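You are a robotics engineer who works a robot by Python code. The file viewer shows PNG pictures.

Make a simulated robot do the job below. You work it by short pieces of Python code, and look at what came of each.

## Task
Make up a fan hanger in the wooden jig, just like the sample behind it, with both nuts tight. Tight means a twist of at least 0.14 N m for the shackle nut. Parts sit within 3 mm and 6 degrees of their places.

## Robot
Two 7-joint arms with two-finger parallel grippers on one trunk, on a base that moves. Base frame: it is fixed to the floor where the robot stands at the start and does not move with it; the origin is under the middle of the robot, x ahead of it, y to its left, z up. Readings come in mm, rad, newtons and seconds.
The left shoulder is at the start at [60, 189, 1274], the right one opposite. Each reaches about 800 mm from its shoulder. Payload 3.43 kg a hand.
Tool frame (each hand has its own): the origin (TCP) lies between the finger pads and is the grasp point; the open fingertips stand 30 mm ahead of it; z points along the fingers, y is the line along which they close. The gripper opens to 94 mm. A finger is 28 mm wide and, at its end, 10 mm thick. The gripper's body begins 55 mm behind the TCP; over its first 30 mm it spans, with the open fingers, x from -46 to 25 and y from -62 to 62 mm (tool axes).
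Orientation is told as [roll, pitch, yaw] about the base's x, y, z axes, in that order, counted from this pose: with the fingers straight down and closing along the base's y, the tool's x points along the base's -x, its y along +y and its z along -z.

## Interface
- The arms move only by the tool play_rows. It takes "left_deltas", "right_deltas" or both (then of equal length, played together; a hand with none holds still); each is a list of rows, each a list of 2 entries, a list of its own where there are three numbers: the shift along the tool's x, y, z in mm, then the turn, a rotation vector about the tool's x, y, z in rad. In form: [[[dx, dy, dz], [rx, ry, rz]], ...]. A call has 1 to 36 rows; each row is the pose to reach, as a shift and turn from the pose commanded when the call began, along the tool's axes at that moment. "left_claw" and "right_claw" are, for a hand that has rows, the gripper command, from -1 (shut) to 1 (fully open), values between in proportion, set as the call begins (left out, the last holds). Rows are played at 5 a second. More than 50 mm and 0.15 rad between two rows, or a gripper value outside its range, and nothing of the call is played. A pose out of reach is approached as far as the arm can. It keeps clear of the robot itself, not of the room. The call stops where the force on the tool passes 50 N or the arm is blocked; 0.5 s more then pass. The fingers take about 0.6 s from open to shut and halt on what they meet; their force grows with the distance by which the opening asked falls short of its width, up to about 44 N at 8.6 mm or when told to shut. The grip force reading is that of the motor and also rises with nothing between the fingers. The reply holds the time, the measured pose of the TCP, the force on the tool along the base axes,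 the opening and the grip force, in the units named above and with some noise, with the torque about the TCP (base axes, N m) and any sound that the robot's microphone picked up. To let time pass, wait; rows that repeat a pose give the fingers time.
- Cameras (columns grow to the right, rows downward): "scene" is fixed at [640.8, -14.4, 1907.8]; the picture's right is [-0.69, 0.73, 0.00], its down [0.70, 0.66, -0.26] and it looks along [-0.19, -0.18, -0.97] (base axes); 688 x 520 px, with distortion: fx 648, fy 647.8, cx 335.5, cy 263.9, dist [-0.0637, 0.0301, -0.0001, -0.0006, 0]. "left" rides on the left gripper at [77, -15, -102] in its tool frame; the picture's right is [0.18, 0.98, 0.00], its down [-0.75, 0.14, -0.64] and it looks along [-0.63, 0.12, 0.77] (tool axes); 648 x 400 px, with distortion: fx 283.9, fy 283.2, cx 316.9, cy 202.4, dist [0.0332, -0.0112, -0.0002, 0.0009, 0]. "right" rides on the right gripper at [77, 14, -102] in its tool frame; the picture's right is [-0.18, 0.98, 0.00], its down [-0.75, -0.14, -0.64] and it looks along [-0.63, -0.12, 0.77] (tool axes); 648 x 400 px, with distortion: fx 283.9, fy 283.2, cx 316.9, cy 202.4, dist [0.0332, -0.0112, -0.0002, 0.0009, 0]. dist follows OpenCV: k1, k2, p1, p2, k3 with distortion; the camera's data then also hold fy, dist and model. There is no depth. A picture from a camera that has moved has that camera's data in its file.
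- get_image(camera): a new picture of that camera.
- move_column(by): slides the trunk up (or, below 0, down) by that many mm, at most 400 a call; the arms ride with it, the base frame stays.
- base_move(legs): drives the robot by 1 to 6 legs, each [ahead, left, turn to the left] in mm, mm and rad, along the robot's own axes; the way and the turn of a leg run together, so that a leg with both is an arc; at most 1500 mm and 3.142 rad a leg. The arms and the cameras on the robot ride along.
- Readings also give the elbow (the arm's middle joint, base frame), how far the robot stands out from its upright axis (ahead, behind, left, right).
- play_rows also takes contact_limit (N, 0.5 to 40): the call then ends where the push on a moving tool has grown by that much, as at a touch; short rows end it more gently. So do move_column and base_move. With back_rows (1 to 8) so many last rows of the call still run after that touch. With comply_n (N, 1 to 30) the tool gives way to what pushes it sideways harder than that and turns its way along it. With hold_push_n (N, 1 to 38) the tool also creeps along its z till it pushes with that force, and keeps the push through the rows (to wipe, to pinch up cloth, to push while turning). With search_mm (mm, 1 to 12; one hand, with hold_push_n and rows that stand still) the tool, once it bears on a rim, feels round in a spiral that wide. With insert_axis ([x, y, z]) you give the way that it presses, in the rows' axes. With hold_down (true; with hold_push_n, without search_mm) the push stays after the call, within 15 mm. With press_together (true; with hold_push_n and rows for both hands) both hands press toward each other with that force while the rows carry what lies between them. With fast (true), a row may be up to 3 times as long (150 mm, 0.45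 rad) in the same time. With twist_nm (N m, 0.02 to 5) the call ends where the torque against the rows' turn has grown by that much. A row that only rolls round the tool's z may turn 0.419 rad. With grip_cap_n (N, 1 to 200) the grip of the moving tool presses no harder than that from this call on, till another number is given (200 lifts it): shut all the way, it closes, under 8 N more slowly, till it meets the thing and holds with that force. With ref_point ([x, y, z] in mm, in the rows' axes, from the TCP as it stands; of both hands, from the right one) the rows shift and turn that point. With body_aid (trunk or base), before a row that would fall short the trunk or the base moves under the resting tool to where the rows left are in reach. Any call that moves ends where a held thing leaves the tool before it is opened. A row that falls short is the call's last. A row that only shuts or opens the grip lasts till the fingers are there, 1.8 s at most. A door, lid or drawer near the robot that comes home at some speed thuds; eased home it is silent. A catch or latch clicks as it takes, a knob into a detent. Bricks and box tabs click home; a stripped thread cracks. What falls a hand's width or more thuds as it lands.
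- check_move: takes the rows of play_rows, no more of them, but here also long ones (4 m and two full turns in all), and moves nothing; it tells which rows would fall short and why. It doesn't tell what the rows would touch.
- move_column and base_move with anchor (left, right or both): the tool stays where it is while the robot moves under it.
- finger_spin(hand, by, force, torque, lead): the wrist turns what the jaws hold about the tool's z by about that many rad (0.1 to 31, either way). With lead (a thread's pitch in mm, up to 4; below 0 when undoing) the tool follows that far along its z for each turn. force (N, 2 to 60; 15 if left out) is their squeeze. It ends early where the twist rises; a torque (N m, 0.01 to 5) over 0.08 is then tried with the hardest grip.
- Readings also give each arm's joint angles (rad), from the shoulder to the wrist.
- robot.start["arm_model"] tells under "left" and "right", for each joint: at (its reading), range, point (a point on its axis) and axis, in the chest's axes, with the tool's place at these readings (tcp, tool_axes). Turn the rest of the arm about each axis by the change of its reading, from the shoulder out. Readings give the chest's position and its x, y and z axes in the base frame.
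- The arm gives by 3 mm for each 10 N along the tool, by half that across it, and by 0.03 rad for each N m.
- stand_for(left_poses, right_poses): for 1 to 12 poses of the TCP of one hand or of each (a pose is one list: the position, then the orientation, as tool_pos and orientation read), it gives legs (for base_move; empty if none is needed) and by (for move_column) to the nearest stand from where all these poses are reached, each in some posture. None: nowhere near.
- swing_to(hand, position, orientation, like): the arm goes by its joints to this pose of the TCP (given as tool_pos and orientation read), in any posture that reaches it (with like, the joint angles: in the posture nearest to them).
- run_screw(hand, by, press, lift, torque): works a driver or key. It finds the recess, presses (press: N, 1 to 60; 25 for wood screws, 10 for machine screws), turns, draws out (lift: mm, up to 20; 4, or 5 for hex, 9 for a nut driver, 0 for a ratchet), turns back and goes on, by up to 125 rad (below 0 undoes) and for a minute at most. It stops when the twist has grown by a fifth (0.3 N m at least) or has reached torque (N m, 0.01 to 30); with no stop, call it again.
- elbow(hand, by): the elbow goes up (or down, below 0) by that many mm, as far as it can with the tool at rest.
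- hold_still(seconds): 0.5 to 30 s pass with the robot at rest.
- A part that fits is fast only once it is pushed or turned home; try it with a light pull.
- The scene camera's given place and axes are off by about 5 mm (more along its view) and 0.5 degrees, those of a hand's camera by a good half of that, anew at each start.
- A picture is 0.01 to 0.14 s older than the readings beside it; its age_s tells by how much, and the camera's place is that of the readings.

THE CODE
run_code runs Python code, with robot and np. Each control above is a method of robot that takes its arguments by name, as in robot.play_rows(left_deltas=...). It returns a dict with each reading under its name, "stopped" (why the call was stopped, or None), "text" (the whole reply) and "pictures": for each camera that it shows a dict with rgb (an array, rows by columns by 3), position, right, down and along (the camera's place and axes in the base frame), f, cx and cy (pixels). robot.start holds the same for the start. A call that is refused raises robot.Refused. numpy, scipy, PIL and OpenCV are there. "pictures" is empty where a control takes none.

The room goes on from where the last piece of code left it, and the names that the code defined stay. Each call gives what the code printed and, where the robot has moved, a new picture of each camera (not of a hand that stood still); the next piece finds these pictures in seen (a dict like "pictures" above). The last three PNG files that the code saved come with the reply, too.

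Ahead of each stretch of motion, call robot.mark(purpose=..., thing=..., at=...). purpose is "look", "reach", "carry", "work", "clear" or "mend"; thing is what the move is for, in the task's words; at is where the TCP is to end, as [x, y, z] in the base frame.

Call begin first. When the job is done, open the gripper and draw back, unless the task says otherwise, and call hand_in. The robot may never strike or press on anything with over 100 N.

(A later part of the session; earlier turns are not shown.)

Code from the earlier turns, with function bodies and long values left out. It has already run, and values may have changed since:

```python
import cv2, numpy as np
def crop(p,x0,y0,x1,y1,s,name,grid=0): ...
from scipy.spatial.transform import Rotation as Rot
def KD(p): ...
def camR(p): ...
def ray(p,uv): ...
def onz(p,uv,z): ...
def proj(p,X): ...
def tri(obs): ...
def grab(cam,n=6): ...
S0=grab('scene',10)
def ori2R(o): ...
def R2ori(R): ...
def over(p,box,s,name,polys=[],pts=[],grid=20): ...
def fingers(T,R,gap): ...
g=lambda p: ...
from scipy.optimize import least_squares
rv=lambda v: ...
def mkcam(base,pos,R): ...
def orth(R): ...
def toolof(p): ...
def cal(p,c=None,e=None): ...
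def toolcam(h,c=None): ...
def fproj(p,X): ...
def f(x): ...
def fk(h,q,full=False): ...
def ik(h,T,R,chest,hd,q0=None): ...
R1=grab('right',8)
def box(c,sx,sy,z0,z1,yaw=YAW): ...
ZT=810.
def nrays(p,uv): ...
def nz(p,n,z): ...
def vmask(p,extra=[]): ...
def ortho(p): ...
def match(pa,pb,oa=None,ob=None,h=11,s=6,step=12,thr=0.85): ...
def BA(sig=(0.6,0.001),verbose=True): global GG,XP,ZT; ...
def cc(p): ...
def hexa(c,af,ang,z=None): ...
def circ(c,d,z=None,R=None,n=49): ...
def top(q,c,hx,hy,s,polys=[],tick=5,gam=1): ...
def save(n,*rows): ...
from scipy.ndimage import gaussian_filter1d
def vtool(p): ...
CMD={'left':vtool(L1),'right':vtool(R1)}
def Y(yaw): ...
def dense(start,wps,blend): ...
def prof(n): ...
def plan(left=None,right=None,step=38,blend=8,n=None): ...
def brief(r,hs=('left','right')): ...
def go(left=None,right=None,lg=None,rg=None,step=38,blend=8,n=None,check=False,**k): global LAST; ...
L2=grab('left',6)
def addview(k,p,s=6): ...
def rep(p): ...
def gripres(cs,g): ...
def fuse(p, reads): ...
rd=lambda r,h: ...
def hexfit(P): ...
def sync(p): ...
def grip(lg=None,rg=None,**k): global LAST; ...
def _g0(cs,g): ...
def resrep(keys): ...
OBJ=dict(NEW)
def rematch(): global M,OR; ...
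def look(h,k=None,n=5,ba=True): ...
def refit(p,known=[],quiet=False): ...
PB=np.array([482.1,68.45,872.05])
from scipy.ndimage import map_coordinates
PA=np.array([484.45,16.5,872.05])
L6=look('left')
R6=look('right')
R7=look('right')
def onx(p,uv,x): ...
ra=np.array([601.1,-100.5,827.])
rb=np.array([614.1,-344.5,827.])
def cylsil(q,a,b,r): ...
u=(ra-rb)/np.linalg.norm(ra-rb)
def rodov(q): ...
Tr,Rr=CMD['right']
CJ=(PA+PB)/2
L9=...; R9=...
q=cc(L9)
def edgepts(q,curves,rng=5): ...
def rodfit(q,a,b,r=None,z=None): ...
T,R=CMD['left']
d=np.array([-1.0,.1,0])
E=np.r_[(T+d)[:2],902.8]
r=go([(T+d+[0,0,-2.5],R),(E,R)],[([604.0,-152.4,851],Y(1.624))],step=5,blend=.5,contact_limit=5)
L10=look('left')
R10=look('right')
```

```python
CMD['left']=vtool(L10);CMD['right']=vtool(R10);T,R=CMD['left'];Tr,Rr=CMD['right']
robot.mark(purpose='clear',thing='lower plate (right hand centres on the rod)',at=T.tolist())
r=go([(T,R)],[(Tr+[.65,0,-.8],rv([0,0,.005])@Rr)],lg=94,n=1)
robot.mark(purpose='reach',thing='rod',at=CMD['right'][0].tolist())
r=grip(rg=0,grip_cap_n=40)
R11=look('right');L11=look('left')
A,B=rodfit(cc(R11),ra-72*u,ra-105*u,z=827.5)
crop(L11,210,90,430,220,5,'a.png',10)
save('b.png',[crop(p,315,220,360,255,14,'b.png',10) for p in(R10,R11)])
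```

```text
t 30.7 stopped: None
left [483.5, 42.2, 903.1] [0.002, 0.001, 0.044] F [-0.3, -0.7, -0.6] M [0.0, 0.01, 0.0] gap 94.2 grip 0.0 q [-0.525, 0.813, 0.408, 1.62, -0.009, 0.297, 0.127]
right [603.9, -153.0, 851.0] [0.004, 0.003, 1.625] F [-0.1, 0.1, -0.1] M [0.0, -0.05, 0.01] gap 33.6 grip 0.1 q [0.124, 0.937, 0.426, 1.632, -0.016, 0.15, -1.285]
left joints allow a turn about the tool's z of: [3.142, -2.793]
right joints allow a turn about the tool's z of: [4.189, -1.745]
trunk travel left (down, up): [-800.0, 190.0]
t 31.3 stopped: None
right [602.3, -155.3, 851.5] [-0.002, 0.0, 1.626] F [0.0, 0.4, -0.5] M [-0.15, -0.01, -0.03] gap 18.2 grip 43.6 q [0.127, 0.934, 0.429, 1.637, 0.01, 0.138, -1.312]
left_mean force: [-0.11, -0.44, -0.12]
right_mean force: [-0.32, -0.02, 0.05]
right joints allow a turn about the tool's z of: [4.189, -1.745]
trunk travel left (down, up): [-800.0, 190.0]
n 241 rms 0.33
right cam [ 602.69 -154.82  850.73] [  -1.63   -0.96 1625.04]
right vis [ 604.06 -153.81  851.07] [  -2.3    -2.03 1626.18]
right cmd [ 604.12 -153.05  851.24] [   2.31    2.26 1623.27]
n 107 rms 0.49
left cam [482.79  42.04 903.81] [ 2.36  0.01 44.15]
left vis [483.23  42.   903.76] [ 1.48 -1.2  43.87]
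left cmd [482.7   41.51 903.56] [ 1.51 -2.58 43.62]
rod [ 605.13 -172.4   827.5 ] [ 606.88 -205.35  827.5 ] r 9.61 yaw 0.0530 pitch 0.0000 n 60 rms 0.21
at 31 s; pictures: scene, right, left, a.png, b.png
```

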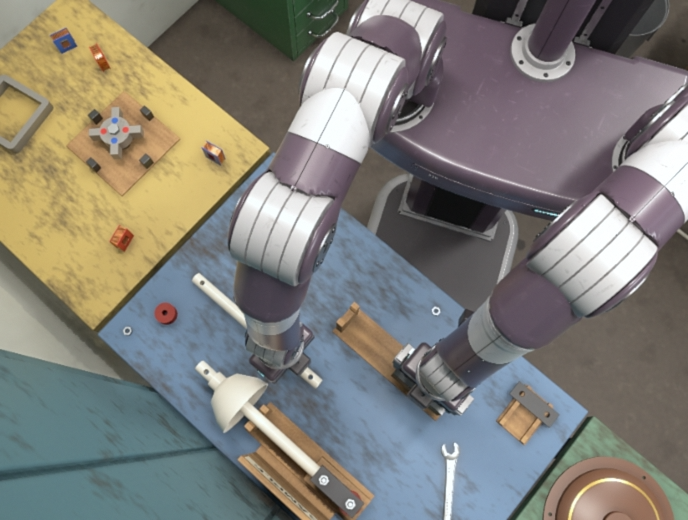

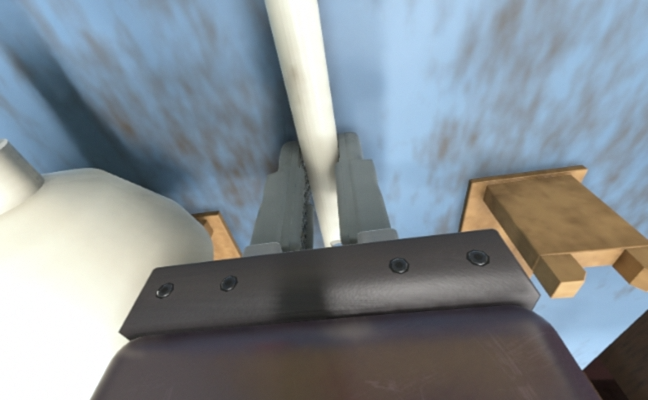

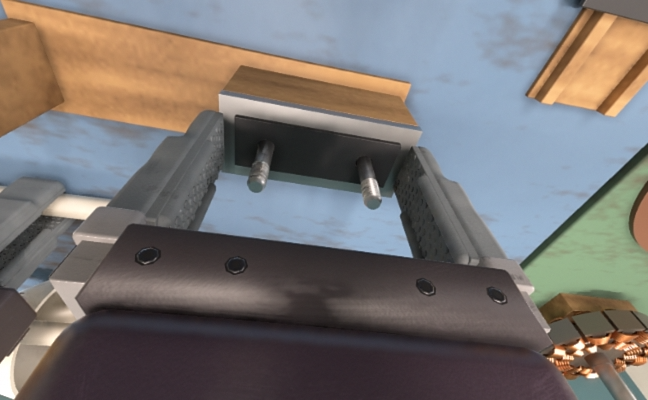

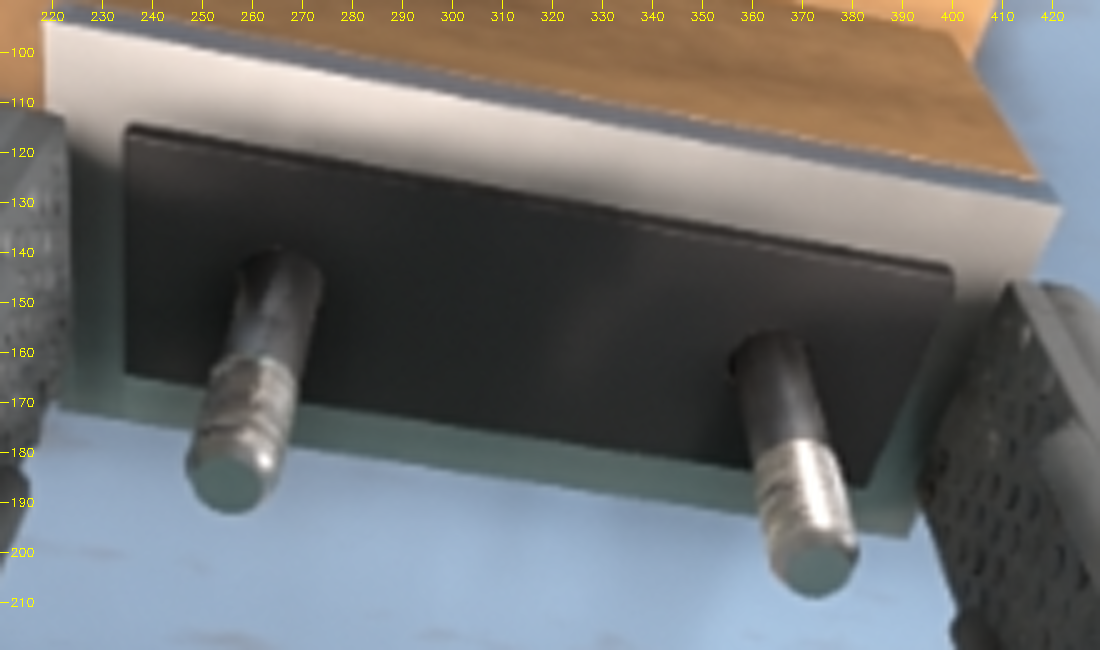

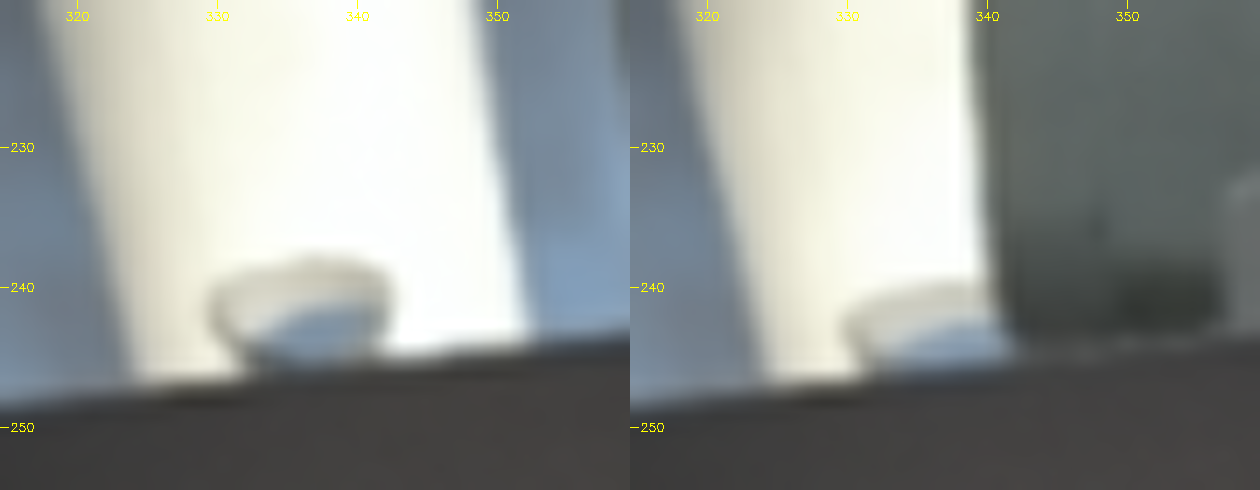

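```python
CMD['left']=vtool(L11);T,R=CMD['left'];Tg,Rg=vtool(R11);CMD['right']=(Tg,orth(Rg+CMD['right'][1]))
HOLE=Rg.T@(np.array([601.25,-100.3,827.5])-Tg);print('hole in tool',HOLE)
Rp_=rv([0,0,.045-.053])@Rg
E=np.r_[PA[:2],909.5+9.5+5]-Rp_@HOLE;print(E)
robot.mark(purpose='carry',thing='rod, onto its bolt (left hand on to the upper plate)',at=E.tolist())
del OBJ['rod'];OBJ['rod']=box((490,-106),24,290,874,940)
r=go([(T+[0,0,58],R),([420,160,950],Y(.044)),([380,198.2,905],Y(.044)),([380,198.2,859.3],Y(.044))],
 [(Tg+[-3,0,75],Rg),([560,-120,966],Rp_),(E+[0,0,16],Rp_),(E,Rp_)],step=30)
R12=look('right');L12=look('left')
save('b.png',[crop(p,315,220,360,255,14,'b.png',10) for p in(R11,R12)])
T,R=vtool(R12);print('hole',T+R@HOLE,PA)
dR=R@Rg.T;print('rod rot',Rot.from_matrix(dR).as_rotvec()*1000)
h=T+R@HOLE;uu=dR@u
A,B=rodfit(cc(R12),h-72*uu,h-105*uu,r=9.6);print(h-72*uu,h-105*uu)
save('a.png',[top(cc(L12),[380,198,833.8],25,55,10)])
```

```text
hole in tool [-53.54  -0.11  23.68]
[486.83 -37.03 947.57]
t 34.9 stopped: None
left [379.4, 197.6, 859.0] [0.0, -0.001, 0.044] F [0.0, -0.2, 0.3] M [-0.02, -0.01, 0.0] gap 94.2 grip 0.0 q [-0.035, 0.785, 0.599, 1.749, -0.03, 0.005, -0.342]
right [488.3, -34.9, 947.7] [-0.002, 0.001, 1.618] F [-0.6, -0.4, -1.6] M [0.15, -0.02, 0.04] gap 18.2 grip 43.8 q [-0.349, 0.578, 0.452, 1.923, -0.028, 0.185, -0.791]
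left joints allow a turn about the tool's z of: [5.411, -6.109]
right joints allow a turn about the tool's z of: [3.84, -2.094]
trunk travel left (down, up): [-800.0, 190.0]
n 373 rms 0.37
right cam [487.46 -35.18 947.21] [  -3.      0.71 1616.89]
right vis [486.86 -35.71 946.87] [  -4.62    1.   1618.11]
right cmd [486.83 -37.03 947.57] [  -2.3    -2.03 1618.18]
n 18 rms 0.31
left cam [379.27 198.08 859.41] [ 0.61 -1.11 43.04]
left vis [378.8  198.35 859.08] [ 0.79 -0.88 42.94]
left cmd [380.  198.2 859.3] [ 0.  0. 44.]
hole [484.54  17.75 923.14] [484.45  16.5  872.05]
rod rot [-2.91 -2.48 -8.07]
rod [487.71 -54.17 927.81] [489.26 -87.14 928.75] r 9.60 yaw 0.0470 pitch -0.0287 n 60 rms 1.71
[487.79 -54.17 923.36] [489.28 -87.14 923.46]
at 35 s; pictures: scene, right, left, b.png, a.png
```

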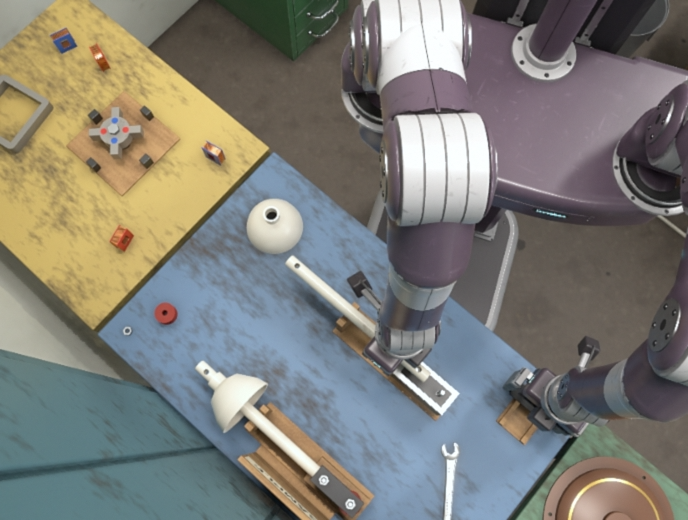

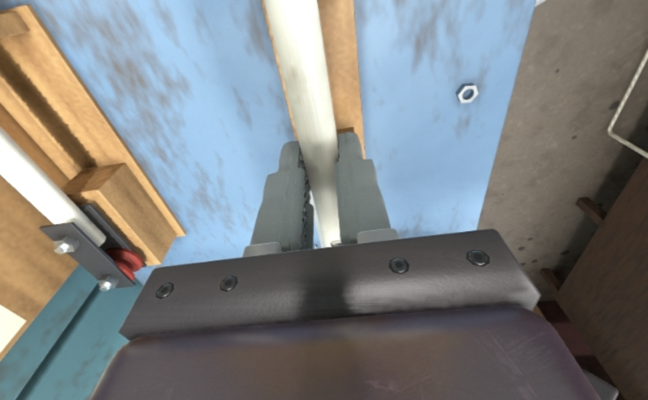

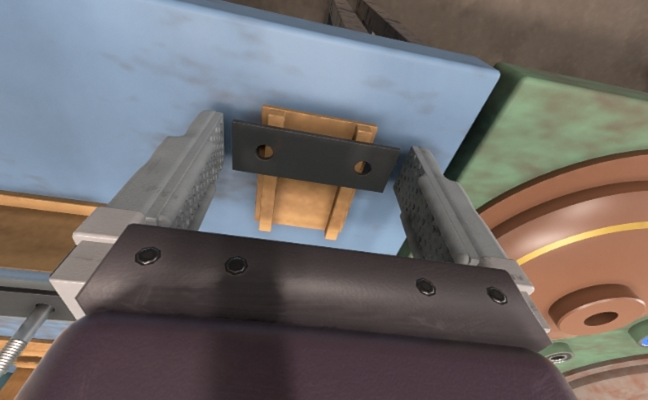

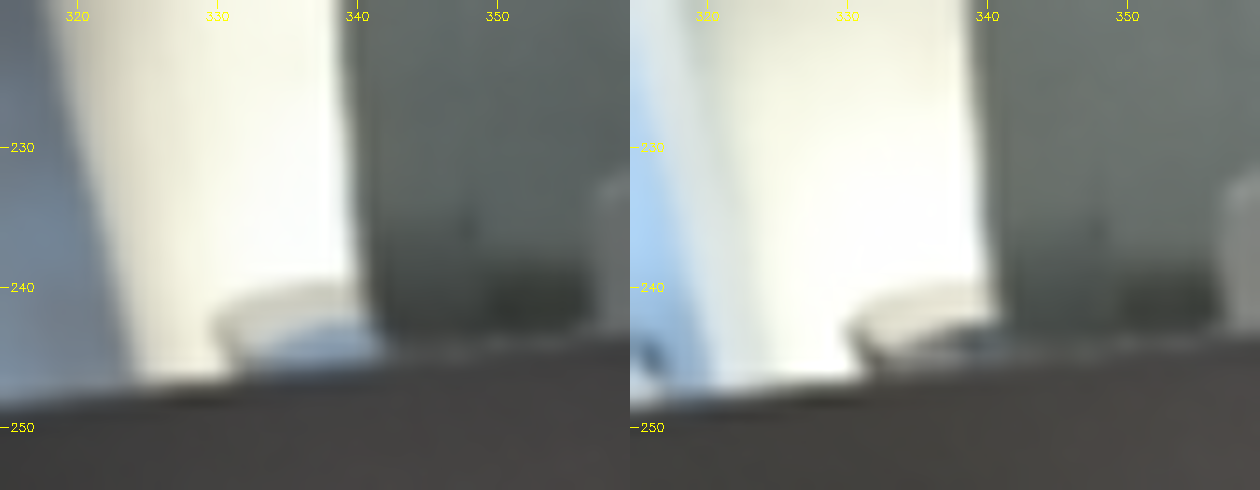

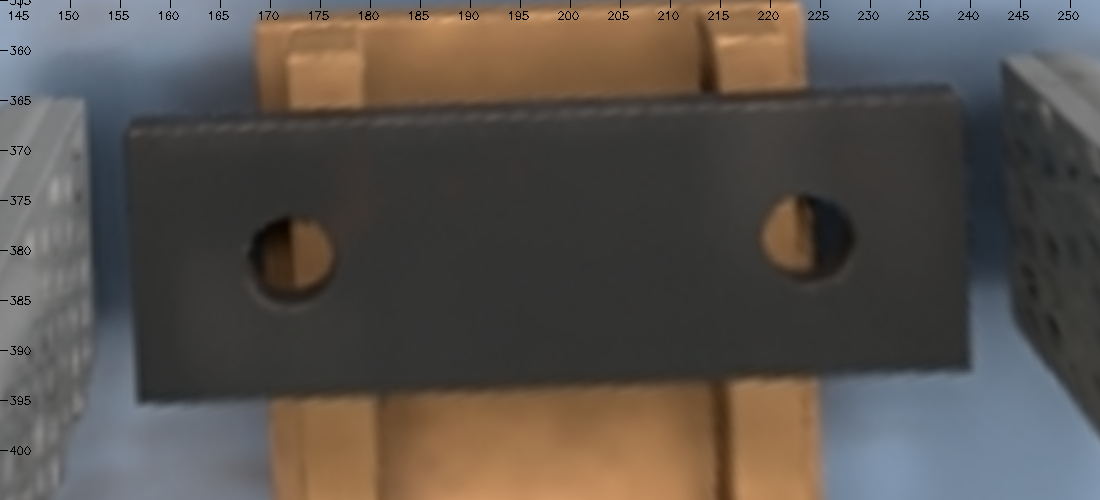

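```python
print(onz(cc(L11),(255.8,186.8),909.5),onz(cc(L11),(372.8,203.8),909.5))
ax=lambda s,z=884:np.array([PA[0]+s*np.sin(.045),PA[1]-s*np.cos(.045),z])
ov=[np.array([ax(110,887)+[sg*9.5,0,0],ax(170,887)+[sg*9.5,0,0]]) for sg in(1,-1)]
save('a.png',[top(cc(p),[490.7,-122,887],28,18,10,ov) for p in(R1,R6,R9,L9)])
```

```text
[484.02  16.45 909.5 ] [481.75  67.78 909.5 ]
at 35 s; pictures: a.png
```

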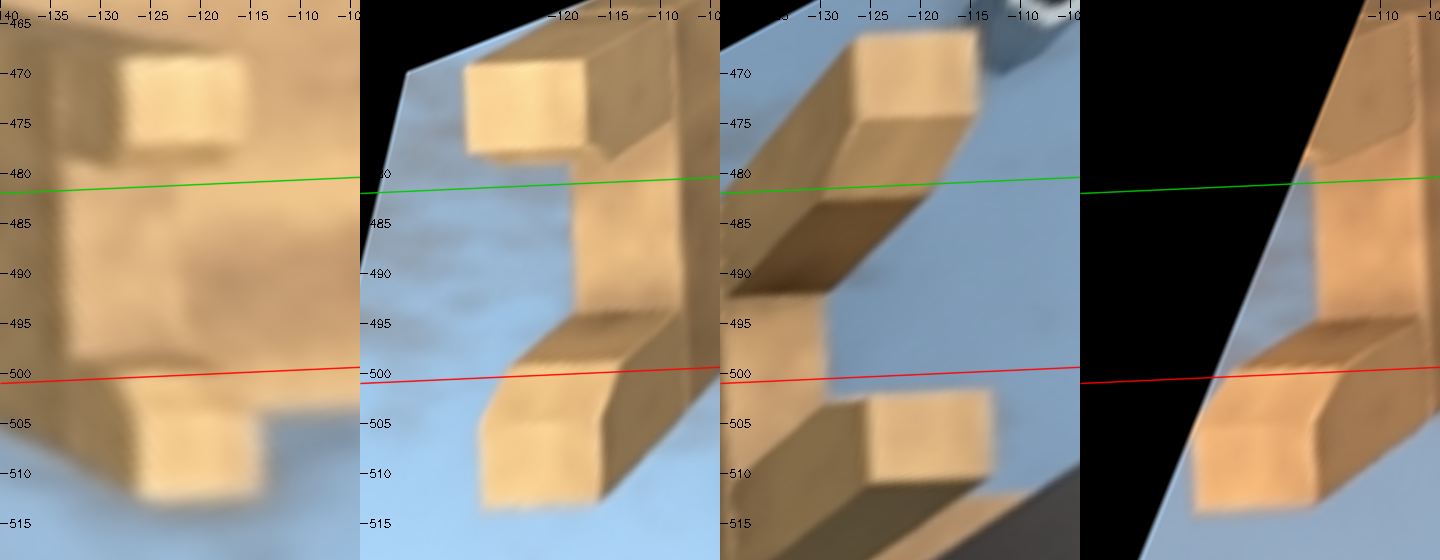

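```python
CMD['right']=(vtool(R12)[0],orth(vtool(R12)[1]+CMD['right'][1]));T,R=CMD['right']
d=np.array([-.3,-1.3,0]);E=T+d+[0,0,-39.3]
robot.mark(purpose='carry',thing='rod, down its bolt into the jig',at=E.tolist())
r=go(right=[(T+d+[0,0,-2],R),(E,R)],step=4.5,blend=.4,contact_limit=5)
R13=look('right');T,R=vtool(R13);print('hole',T+R@HOLE)
save('b.png',[crop(p,315,220,360,255,14,'b.png',10) for p in(R12,R13)])
```

```text
t 37.8 stopped: None
right [486.4, -38.3, 910.2] [-0.002, -0.001, 1.618] F [0.2, -0.3, -1.3] M [0.13, 0.04, 0.0] gap 18.2 grip 43.9 q [-0.346, 0.682, 0.492, 1.859, -0.026, 0.103, -0.796]
right joints allow a turn about the tool's z of: [3.84, -2.094]
trunk travel left (down, up): [-800.0, 190.0]
n 278 rms 0.37
right cam [485.84 -38.1  909.26] [  -2.69   -0.91 1617.96]
right vis [486.42 -36.88 908.78] [  -3.53   -0.99 1617.96]
right cmd [486.56 -37.01 907.57] [  -3.46   -0.51 1618.15]
hole [484.08  16.64 885.15]
at 38 s; pictures: scene, right, b.png
```

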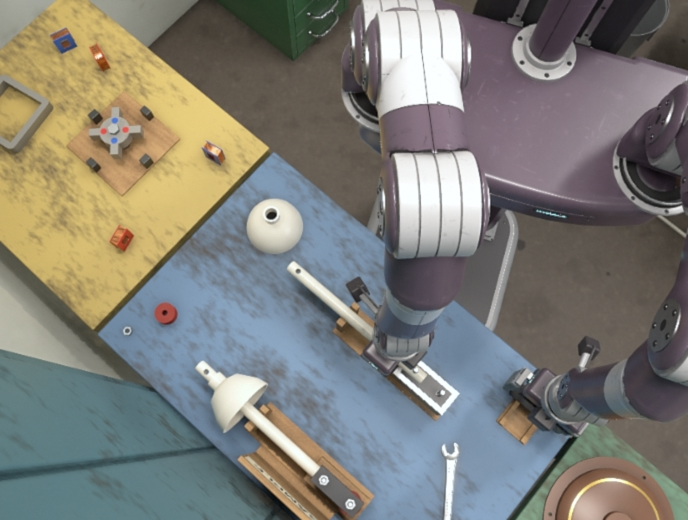

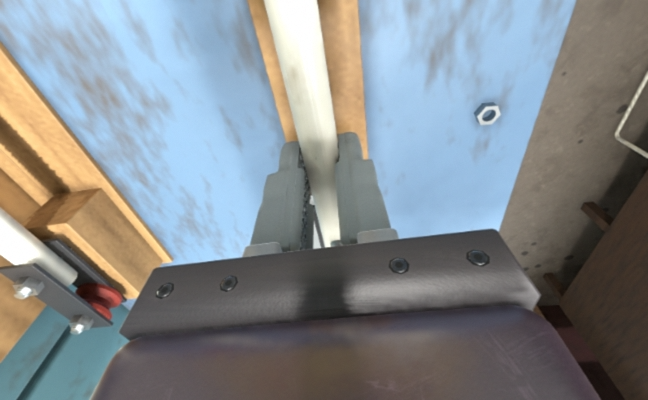

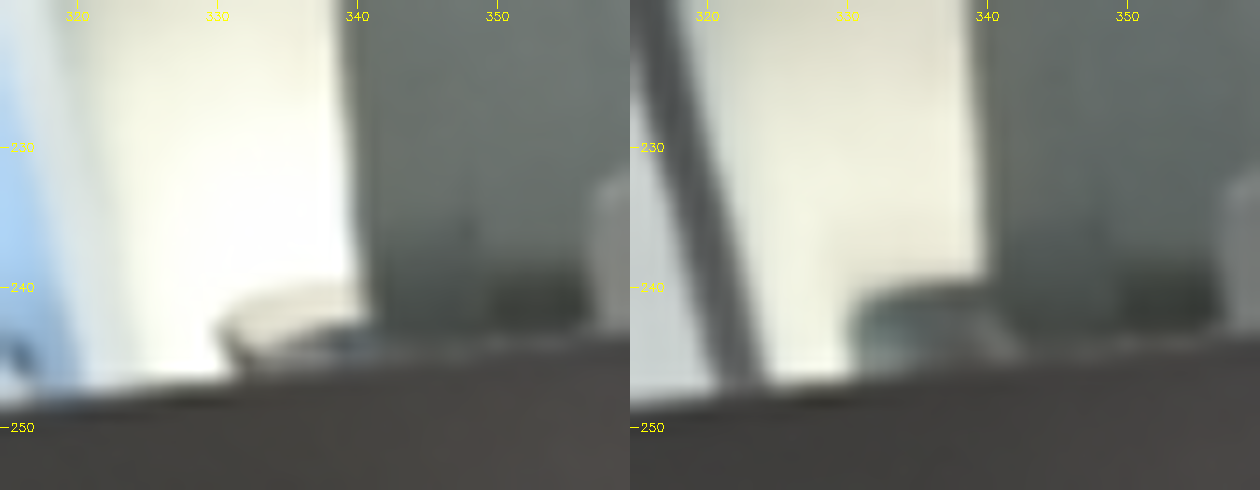

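```python
CMD['right']=(vtool(R13)[0],CMD['right'][1]);T,R=CMD['right'];CMD['left']=(vtool(L12)[0],CMD['left'][1])
robot.mark(purpose='clear',thing='rod (left hand grips the upper plate)',at=(T+[0,0,-1]).tolist())
r=go([CMD['left']],[(T+[0,0,-1],R)],lg=0,rg=50,n=1,grip_cap_n=20)
OBJ['rod']=box((490,-106),22,290,874,895)
robot.mark(purpose='reach',thing='red shackle',at=[693.4,-353.2,872])
r=go(right=[(T+[0,0,45],R),([600,-230,962],Y(1.55)),([693.4,-353.2,935],Y(1.5)),([693.4,-353.2,872],Y(1.5))],step=38,blend=10)
R14=look('right');S14=grab('scene',4)
crop(R14,260,90,390,200,8,'a.png',10);crop(S14,270,250,480,430,5,'b.png',20)
```

```text
t 39.4 stopped: None
left [378.7, 198.0, 859.4] [-0.002, 0.003, 0.043] F [-0.4, -0.3, 0.3] M [-0.03, 0.0, -0.01] gap 83.1 grip 16.5 q [-0.031, 0.789, 0.592, 1.754, -0.019, 0.009, -0.356]
right [485.0, -37.1, 908.3] [-0.002, -0.001, 1.618] F [-0.1, -0.7, 0.5] M [-0.01, 0.0, -0.02] gap 50.4 grip 0.0 q [-0.346, 0.686, 0.492, 1.857, -0.024, 0.105, -0.798]
left joints allow a turn about the tool's z of: [5.411, -6.109]
right joints allow a turn about the tool's z of: [3.84, -2.094]
trunk travel left (down, up): [-800.0, 190.0]
t 43.4 stopped: None
right [691.2, -353.1, 872.8] [0.001, -0.001, 1.501] F [-1.3, 0.8, 0.7] M [0.01, -0.02, 0.02] gap 50.4 grip 0.1 q [0.642, 1.028, 0.323, 1.367, 0.003, 0.424, -1.695]
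right joints allow a turn about the tool's z of: [4.712, -1.222]
trunk travel left (down, up): [-800.0, 190.0]
n 227 rms 0.38
right cam [ 691.51 -353.53  871.02] [   2.03   -1.66 1500.51]
right vis [ 693.16 -353.23  870.48] [   2.84   -1.88 1500.18]
right cmd [ 693.4 -353.2  872. ] [   0.    0. 1500.]
at 43 s; pictures: scene, right, left, a.png, b.png
```

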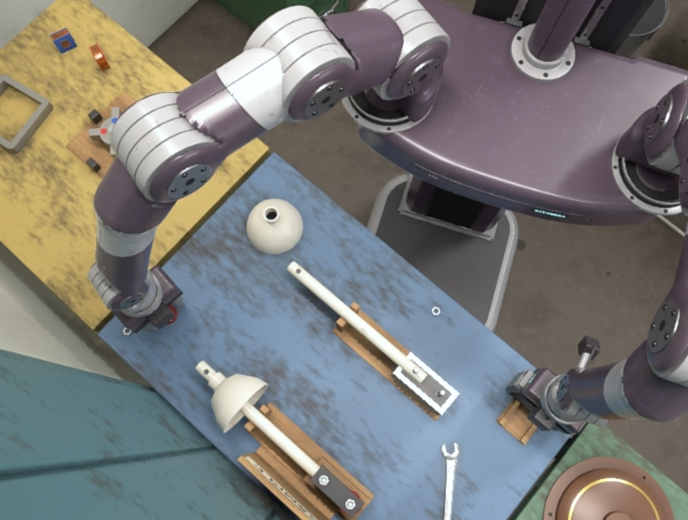

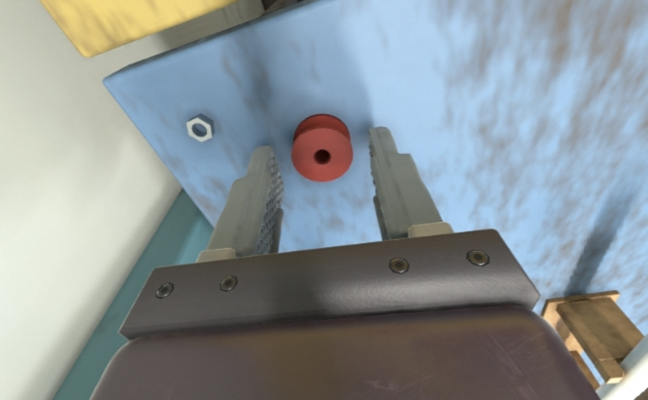

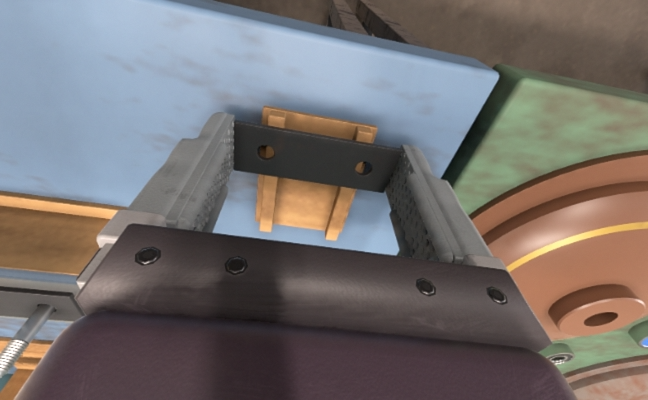

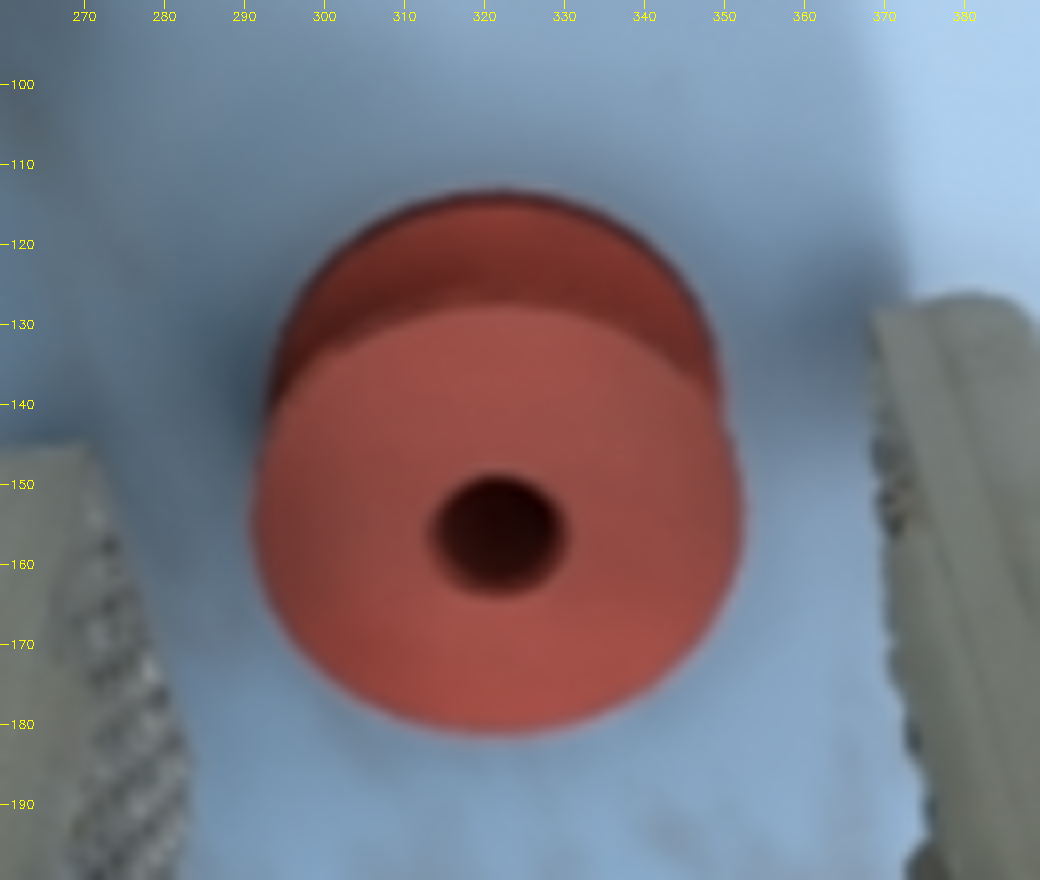

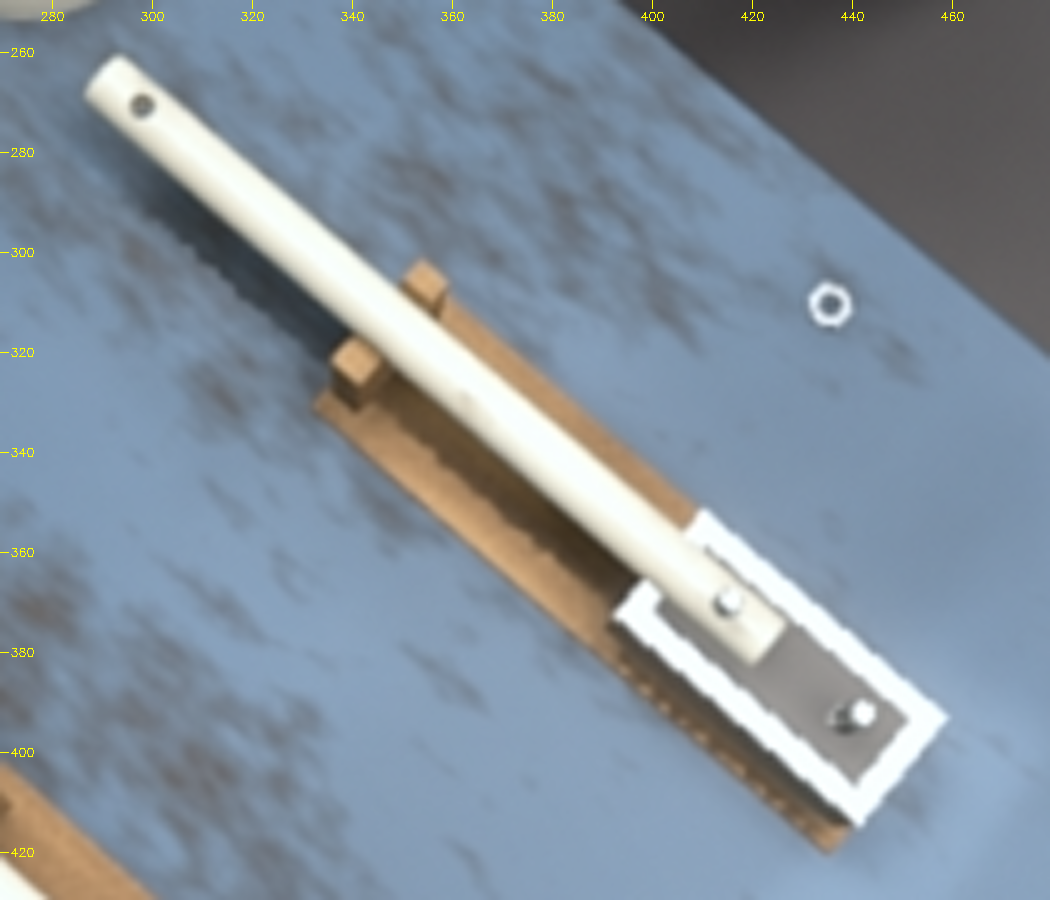

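```python
sc=onz(cc(R14),(321.9,156.7),837);print('shackle',sc)
CMD['right']=(vtool(R14)[0],orth(vtool(R14)[1]+CMD['right'][1]))
robot.mark(purpose='reach',thing='red shackle',at=[sc[0],sc[1],850])
r=go(right=[([sc[0],sc[1],850],Y(1.5))],step=8,contact_limit=5)
r=grip(rg=0,grip_cap_n=15)
R15=look('right');Tg,Rg=vtool(R15);CMD['right']=(Tg,orth(Rg+CMD['right'][1]))
if 28<r['right_finger_gap']<37:
    del OBJ['shackle']
    E=np.array([481.9,68.1,909.5+4+Tg[2]-ZT])
    robot.mark(purpose='carry',thing='red shackle, onto its bolt',at=E.tolist())
    r=go(right=[(Tg+[-3,0,60],Y(1.5)),([610,-250,965],Y(1.5)),([492,40,968],Y(1.5)),(E+[0,0,14],Y(1.5)),(E,Y(1.5))],step=38)
    R16=look('right')
    save('a.png',[crop(p,270,110,380,220,6,'a.png',10) for p in(R15,R16)])
```

```text
shackle [ 693.56 -352.83  837.  ]
t 44.7 stopped: None
right [694.2, -353.7, 849.5] [0.003, -0.001, 1.501] F [0.3, -0.7, 1.1] M [0.0, 0.02, 0.02] gap 50.4 grip 0.1 q [0.641, 1.094, 0.323, 1.314, 0.003, 0.412, -1.695]
right joints allow a turn about the tool's z of: [4.712, -1.222]
trunk travel left (down, up): [-800.0, 190.0]
t 46.3 stopped: None
right [694.7, -353.8, 850.8] [0.0, -0.003, 1.501] F [-0.4, -0.3, -0.3] M [0.03, 0.0, -0.03] gap 34.4 grip 12.9 q [0.641, 1.091, 0.323, 1.316, 0.007, 0.41, -1.698]
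left_mean force: [0.02, -0.11, 0.02]
right_mean force: [-0.09, -0.12, 0.54]
right joints allow a turn about the tool's z of: [4.712, -1.222]
trunk travel left (down, up): [-800.0, 190.0]
n 224 rms 0.37
right cam [ 694.21 -353.73  850.71] [   0.46   -3.62 1500.76]
right vis [ 695.14 -353.22  850.39] [  -0.39   -3.02 1500.49]
right cmd [ 693.56 -352.83  850.  ] [   0.    0. 1500.]
t 50.8 stopped: None
right [480.8, 67.4, 948.1] [0.001, 0.0, 1.501] F [-0.5, -0.1, 0.0] M [0.0, 0.02, -0.01] gap 34.4 grip 12.4 q [-0.536, 0.714, 0.396, 1.613, 0.003, 0.415, -0.518]
right joints allow a turn about the tool's z of: [3.491, -2.443]
trunk travel left (down, up): [-800.0, 190.0]
n 495 rms 0.36
right cam [480.97  67.18 947.03] [   1.07   -0.5  1499.7 ]
right vis [481.06  68.22 947.33] [   1.14   -1.38 1500.32]
right cmd [481.9   68.1  945.86] [   0.    0. 1500.]
at 51 s; pictures: scene, right, a.png
```

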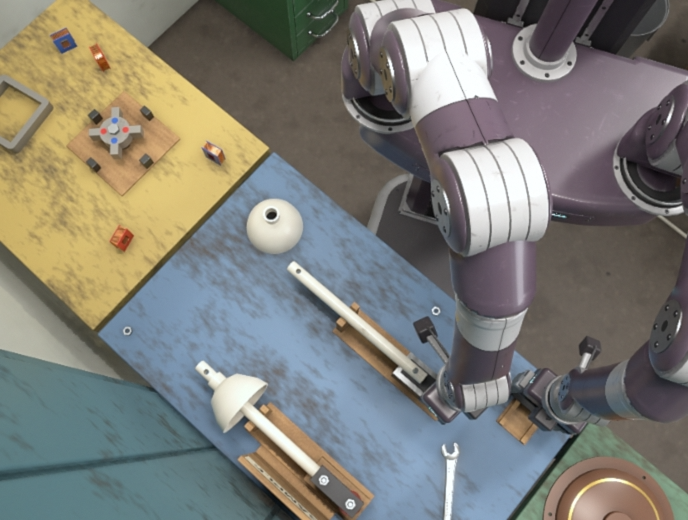

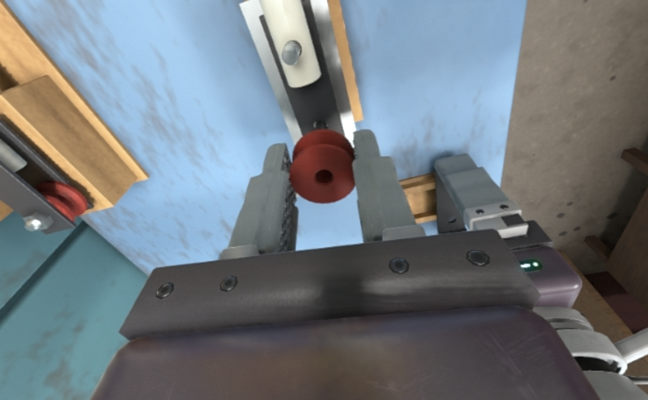

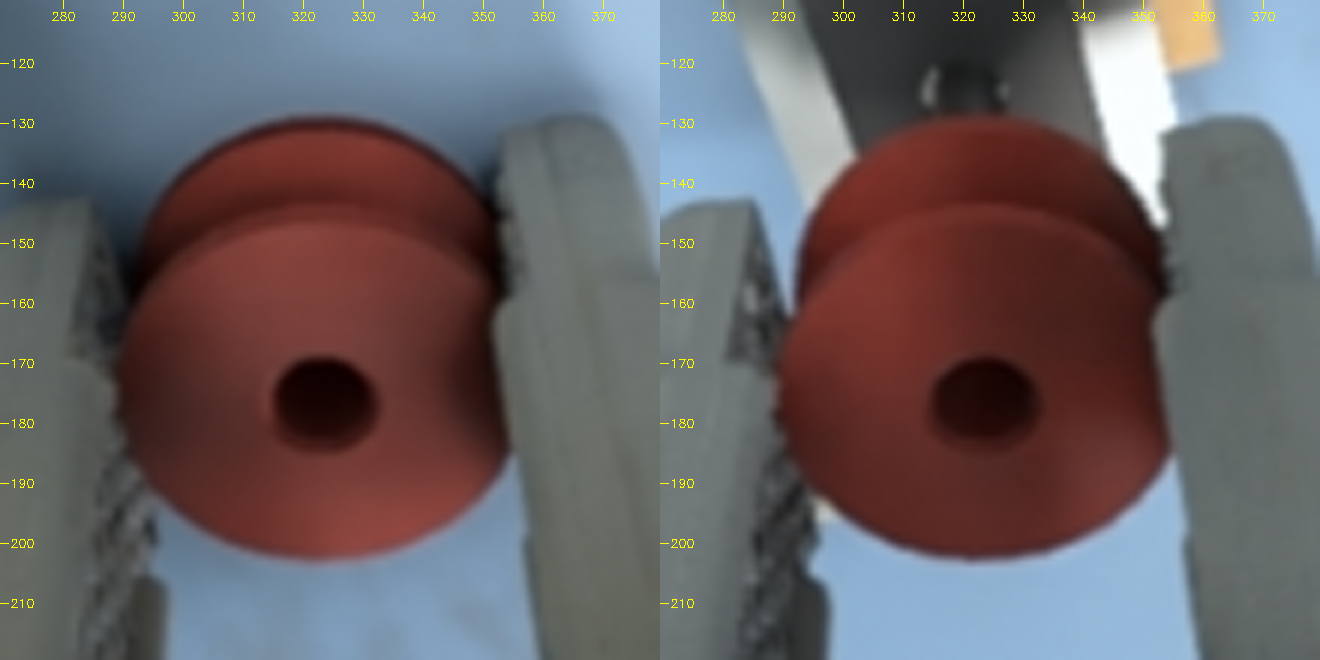

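```python
T,R=vtool(R16);hs=onz(cc(R16),(323.5,176.9),T[2]-13.4);print(hs)
d=np.r_[np.array([481.95,68.2])-hs[:2],0];print(d)
assert np.linalg.norm(d)<2.5
CMD['right']=(T,orth(R+CMD['right'][1]));R=CMD['right'][1];E=np.r_[(T+d)[:2],906.3]
robot.mark(purpose='carry',thing='red shackle, down its bolt',at=E.tolist())
r=go(right=[(T+d+[0,0,-2.5],R),(E,R)],step=4.5,blend=.4,contact_limit=5)
OBJ['shackle']=box(PB,38,38,874,894)
R17=look('right')
crop(R17,220,0,400,230,5,'a.png',10)
```

```text
[480.88  68.64 933.93]
[ 1.07 -0.44  0.  ]
t 53.6 stopped: stopped in row 11 (right hand): the force on the tool changed by as much as was asked; the commanded pose now lies on the row's line, as far along as the tool got
right [481.2, 68.2, 907.2] [0.001, 0.0, 1.501] F [-0.3, 0.1, -0.3] M [0.04, -0.01, -0.01] gap 34.4 grip 12.6 q [-0.534, 0.817, 0.421, 1.55, 0.003, 0.353, -0.518]
right joints allow a turn about the tool's z of: [3.491, -2.443]
trunk travel left (down, up): [-800.0, 190.0]
stopped in row 11 (right hand): the force on the tool changed by as much as was asked; the commanded pose now lies on the row's line, as far along as the tool got
n 426 rms 0.38
right cam [481.35  68.35 907.72] [   1.55   -0.46 1500.58]
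right vis [481.37  68.5  907.56] [   0.63   -0.25 1500.27]
right cmd [481.2  68.2 907.2] [   1.    0. 1501.]
at 54 s; pictures: scene, right, a.png
```

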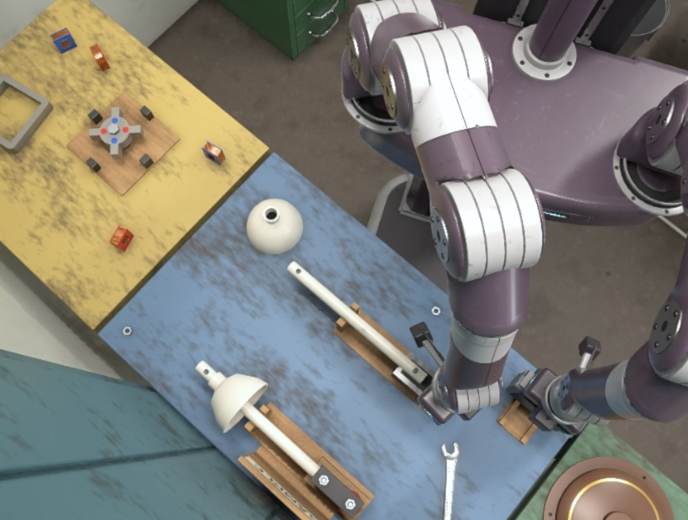

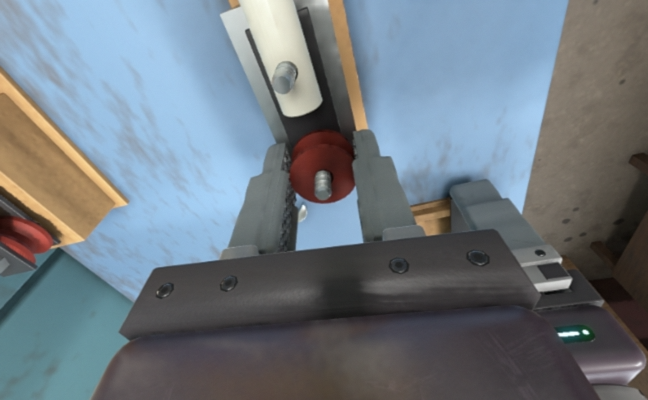

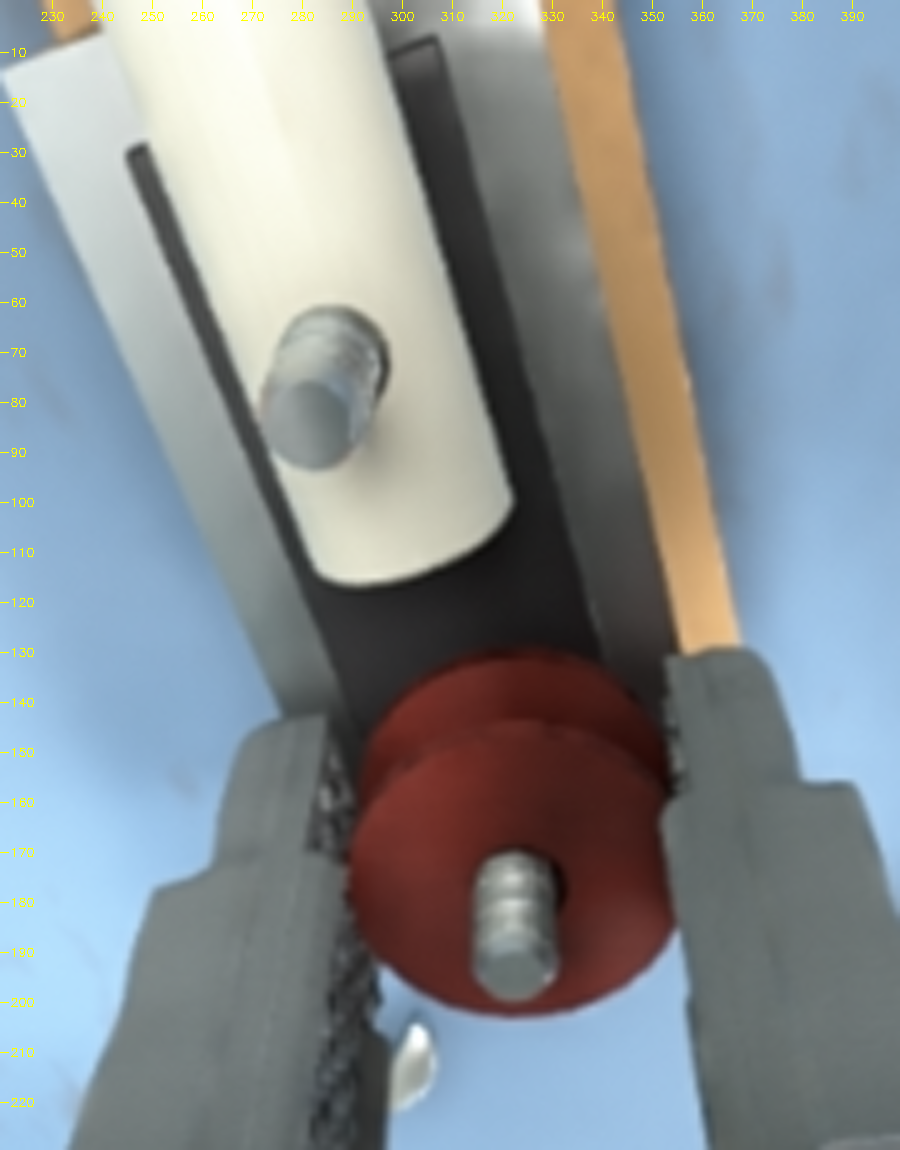

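```python
print(onz(cc(R17),(281.8,84.7),909.5),onz(cc(R17),(322.3,194.2),909.5))
print(tri([(cc(R17),(281.8,84.7)),(cc(L11),(255.8,186.8))]),tri([(cc(R17),(322.3,194.2)),(cc(L11),(372.8,203.8))]))
n2=onz(cc(S0),(126.7,330.4),824.6);n1=np.array([373.15,-23.67,824.6]);print(n2)
save('a.png',[top(cc(p),n2,12,12,20,[hexa(n2,13,.12),circ(n2,7)],tick=2) for p in(R14,R15)],[top(cc(p),n1,12,12,20,[hexa(n1,13,0),circ(n1,7)],tick=2) for p in(R13,L2)])
```

```text
[483.95  16.15 909.5 ] [481.74  67.91 909.5 ]
(array([484.07,  16.32, 909.31]), [array([-0.1,  0.4]), array([-0.2, -0.2])]) (array([481.7 ,  67.78, 909.61]), [array([ 0. , -0.1]), array([0.1, 0.1])])
[ 759.85 -380.25  824.6 ]
at 54 s; pictures: a.png
```

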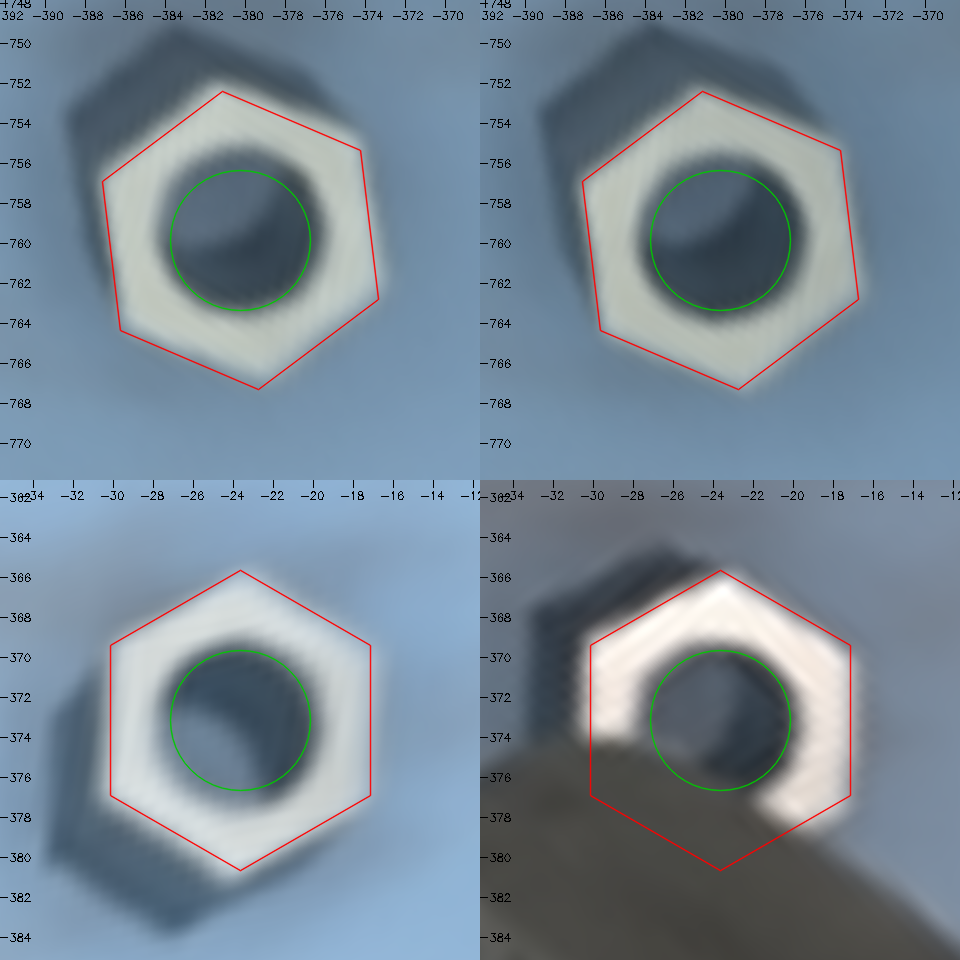

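```python
CMD['right']=vtool(R17);T,R=CMD['right']
robot.mark(purpose='clear',thing='red shackle',at=T.tolist())
r=grip(rg=46)
L17=look('left');CMD['left']=(vtool(L17)[0],orth(vtool(L17)[1]+CMD['left'][1]));Tl=CMD['left'][0]
n2=np.array([759.5,-380.2,824.6]);n1=np.array([373.3,-23.6,824.6])
robot.mark(purpose='carry',thing='upper plate, onto the bolts (right hand on to a nut)',at=[482.3,42.1,943])
r=go([(Tl+[0,0,55],Y(.044)),([425,150,958],Y(.044)),([482.3,42.1,960],Y(.045)),([482.3,42.1,943],Y(.045))],
 [(T+[0,0,52],R),([600,-230,962],Y(1.35)),([n2[0]-6,n2[1]+4,925],Y(1.177)),([n2[0]-1,n2[1],866],Y(1.177))],step=38,blend=9)
L18=look('left');R18=look('right')
BA_,BB_=np.array([484.05,16.3,909.5]),np.array([481.7,67.85,909.5])
T,R=vtool(L18);zp=T[2]-26.3
save('a.png',[top(cc(L18),[483,42.5,zp],22,48,14,[circ(BA_,9.5,zp),circ(BB_,9.5,zp),circ(BA_,6),circ(BB_,6)],gam=.6)])
crop(L18,240,125,390,190,9,'b.png',10)
save('c.png',[top(cc(R18),n2,12,12,20,[hexa(n2,13,.13),circ(n2,8.4)],tick=2)])
```

```text
t 54.2 stopped: None
right [481.9, 67.9, 908.6] [0.001, 0.0, 1.501] F [0.2, -0.2, -0.6] M [-0.03, 0.0, 0.03] gap 46.3 grip 0.1 q [-0.532, 0.817, 0.421, 1.55, 0.003, 0.354, -0.52]
left_mean force: [0.19, -0.37, 0.04]
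right_mean force: [0.47, -0.35, -0.34]
right joints allow a turn about the tool's z of: [3.491, -2.443]
trunk travel left (down, up): [-800.0, 190.0]
n 33 rms 0.59
left cam [378.8  199.2  858.71] [-3.06  3.94 43.8 ]
left vis [377.64 199.1  859.14] [-3.28  4.09 43.2 ]
left cmd [378.8  198.35 859.08] [ 0.  0. 44.]
t 59.0 stopped: None
left [485.4, 40.9, 942.2] [0.0, 0.005, 0.043] F [-0.6, -0.6, -0.7] M [0.02, -0.05, 0.0] gap 83.1 grip 16.9 q [-0.522, 0.672, 0.466, 1.62, 0.003, 0.386, 0.11]
right [758.5, -381.7, 867.8] [0.004, 0.001, 1.182] F [0.2, 0.1, 0.2] M [0.02, 0.01, -0.01] gap 46.3 grip 0.0 q [0.67, 1.251, 0.197, 1.004, -0.002, 0.689, -1.398]
left joints allow a turn about the tool's z of: [3.142, -2.793]
right joints allow a turn about the tool's z of: [4.363, -1.571]
trunk travel left (down, up): [-800.0, 190.0]
n 247 rms 0.39
left cam [485.17  41.69 942.33] [-0.09  4.64 43.78]
left vis [485.2   41.86 941.57] [-1.12  3.64 43.45]
left cmd [482.3  42.1 943. ] [ 0.  0. 45.]
n 70 rms 0.27
right cam [ 758.64 -382.15  867.62] [   3.19    0.65 1180.26]
right vis [ 759.11 -382.02  866.69] [   2.45    0.89 1180.19]
right cmd [ 758.5 -380.2  866. ] [   0.    0. 1177.]
at 59 s; pictures: scene, right, left, a.png, b.png, c.png
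```

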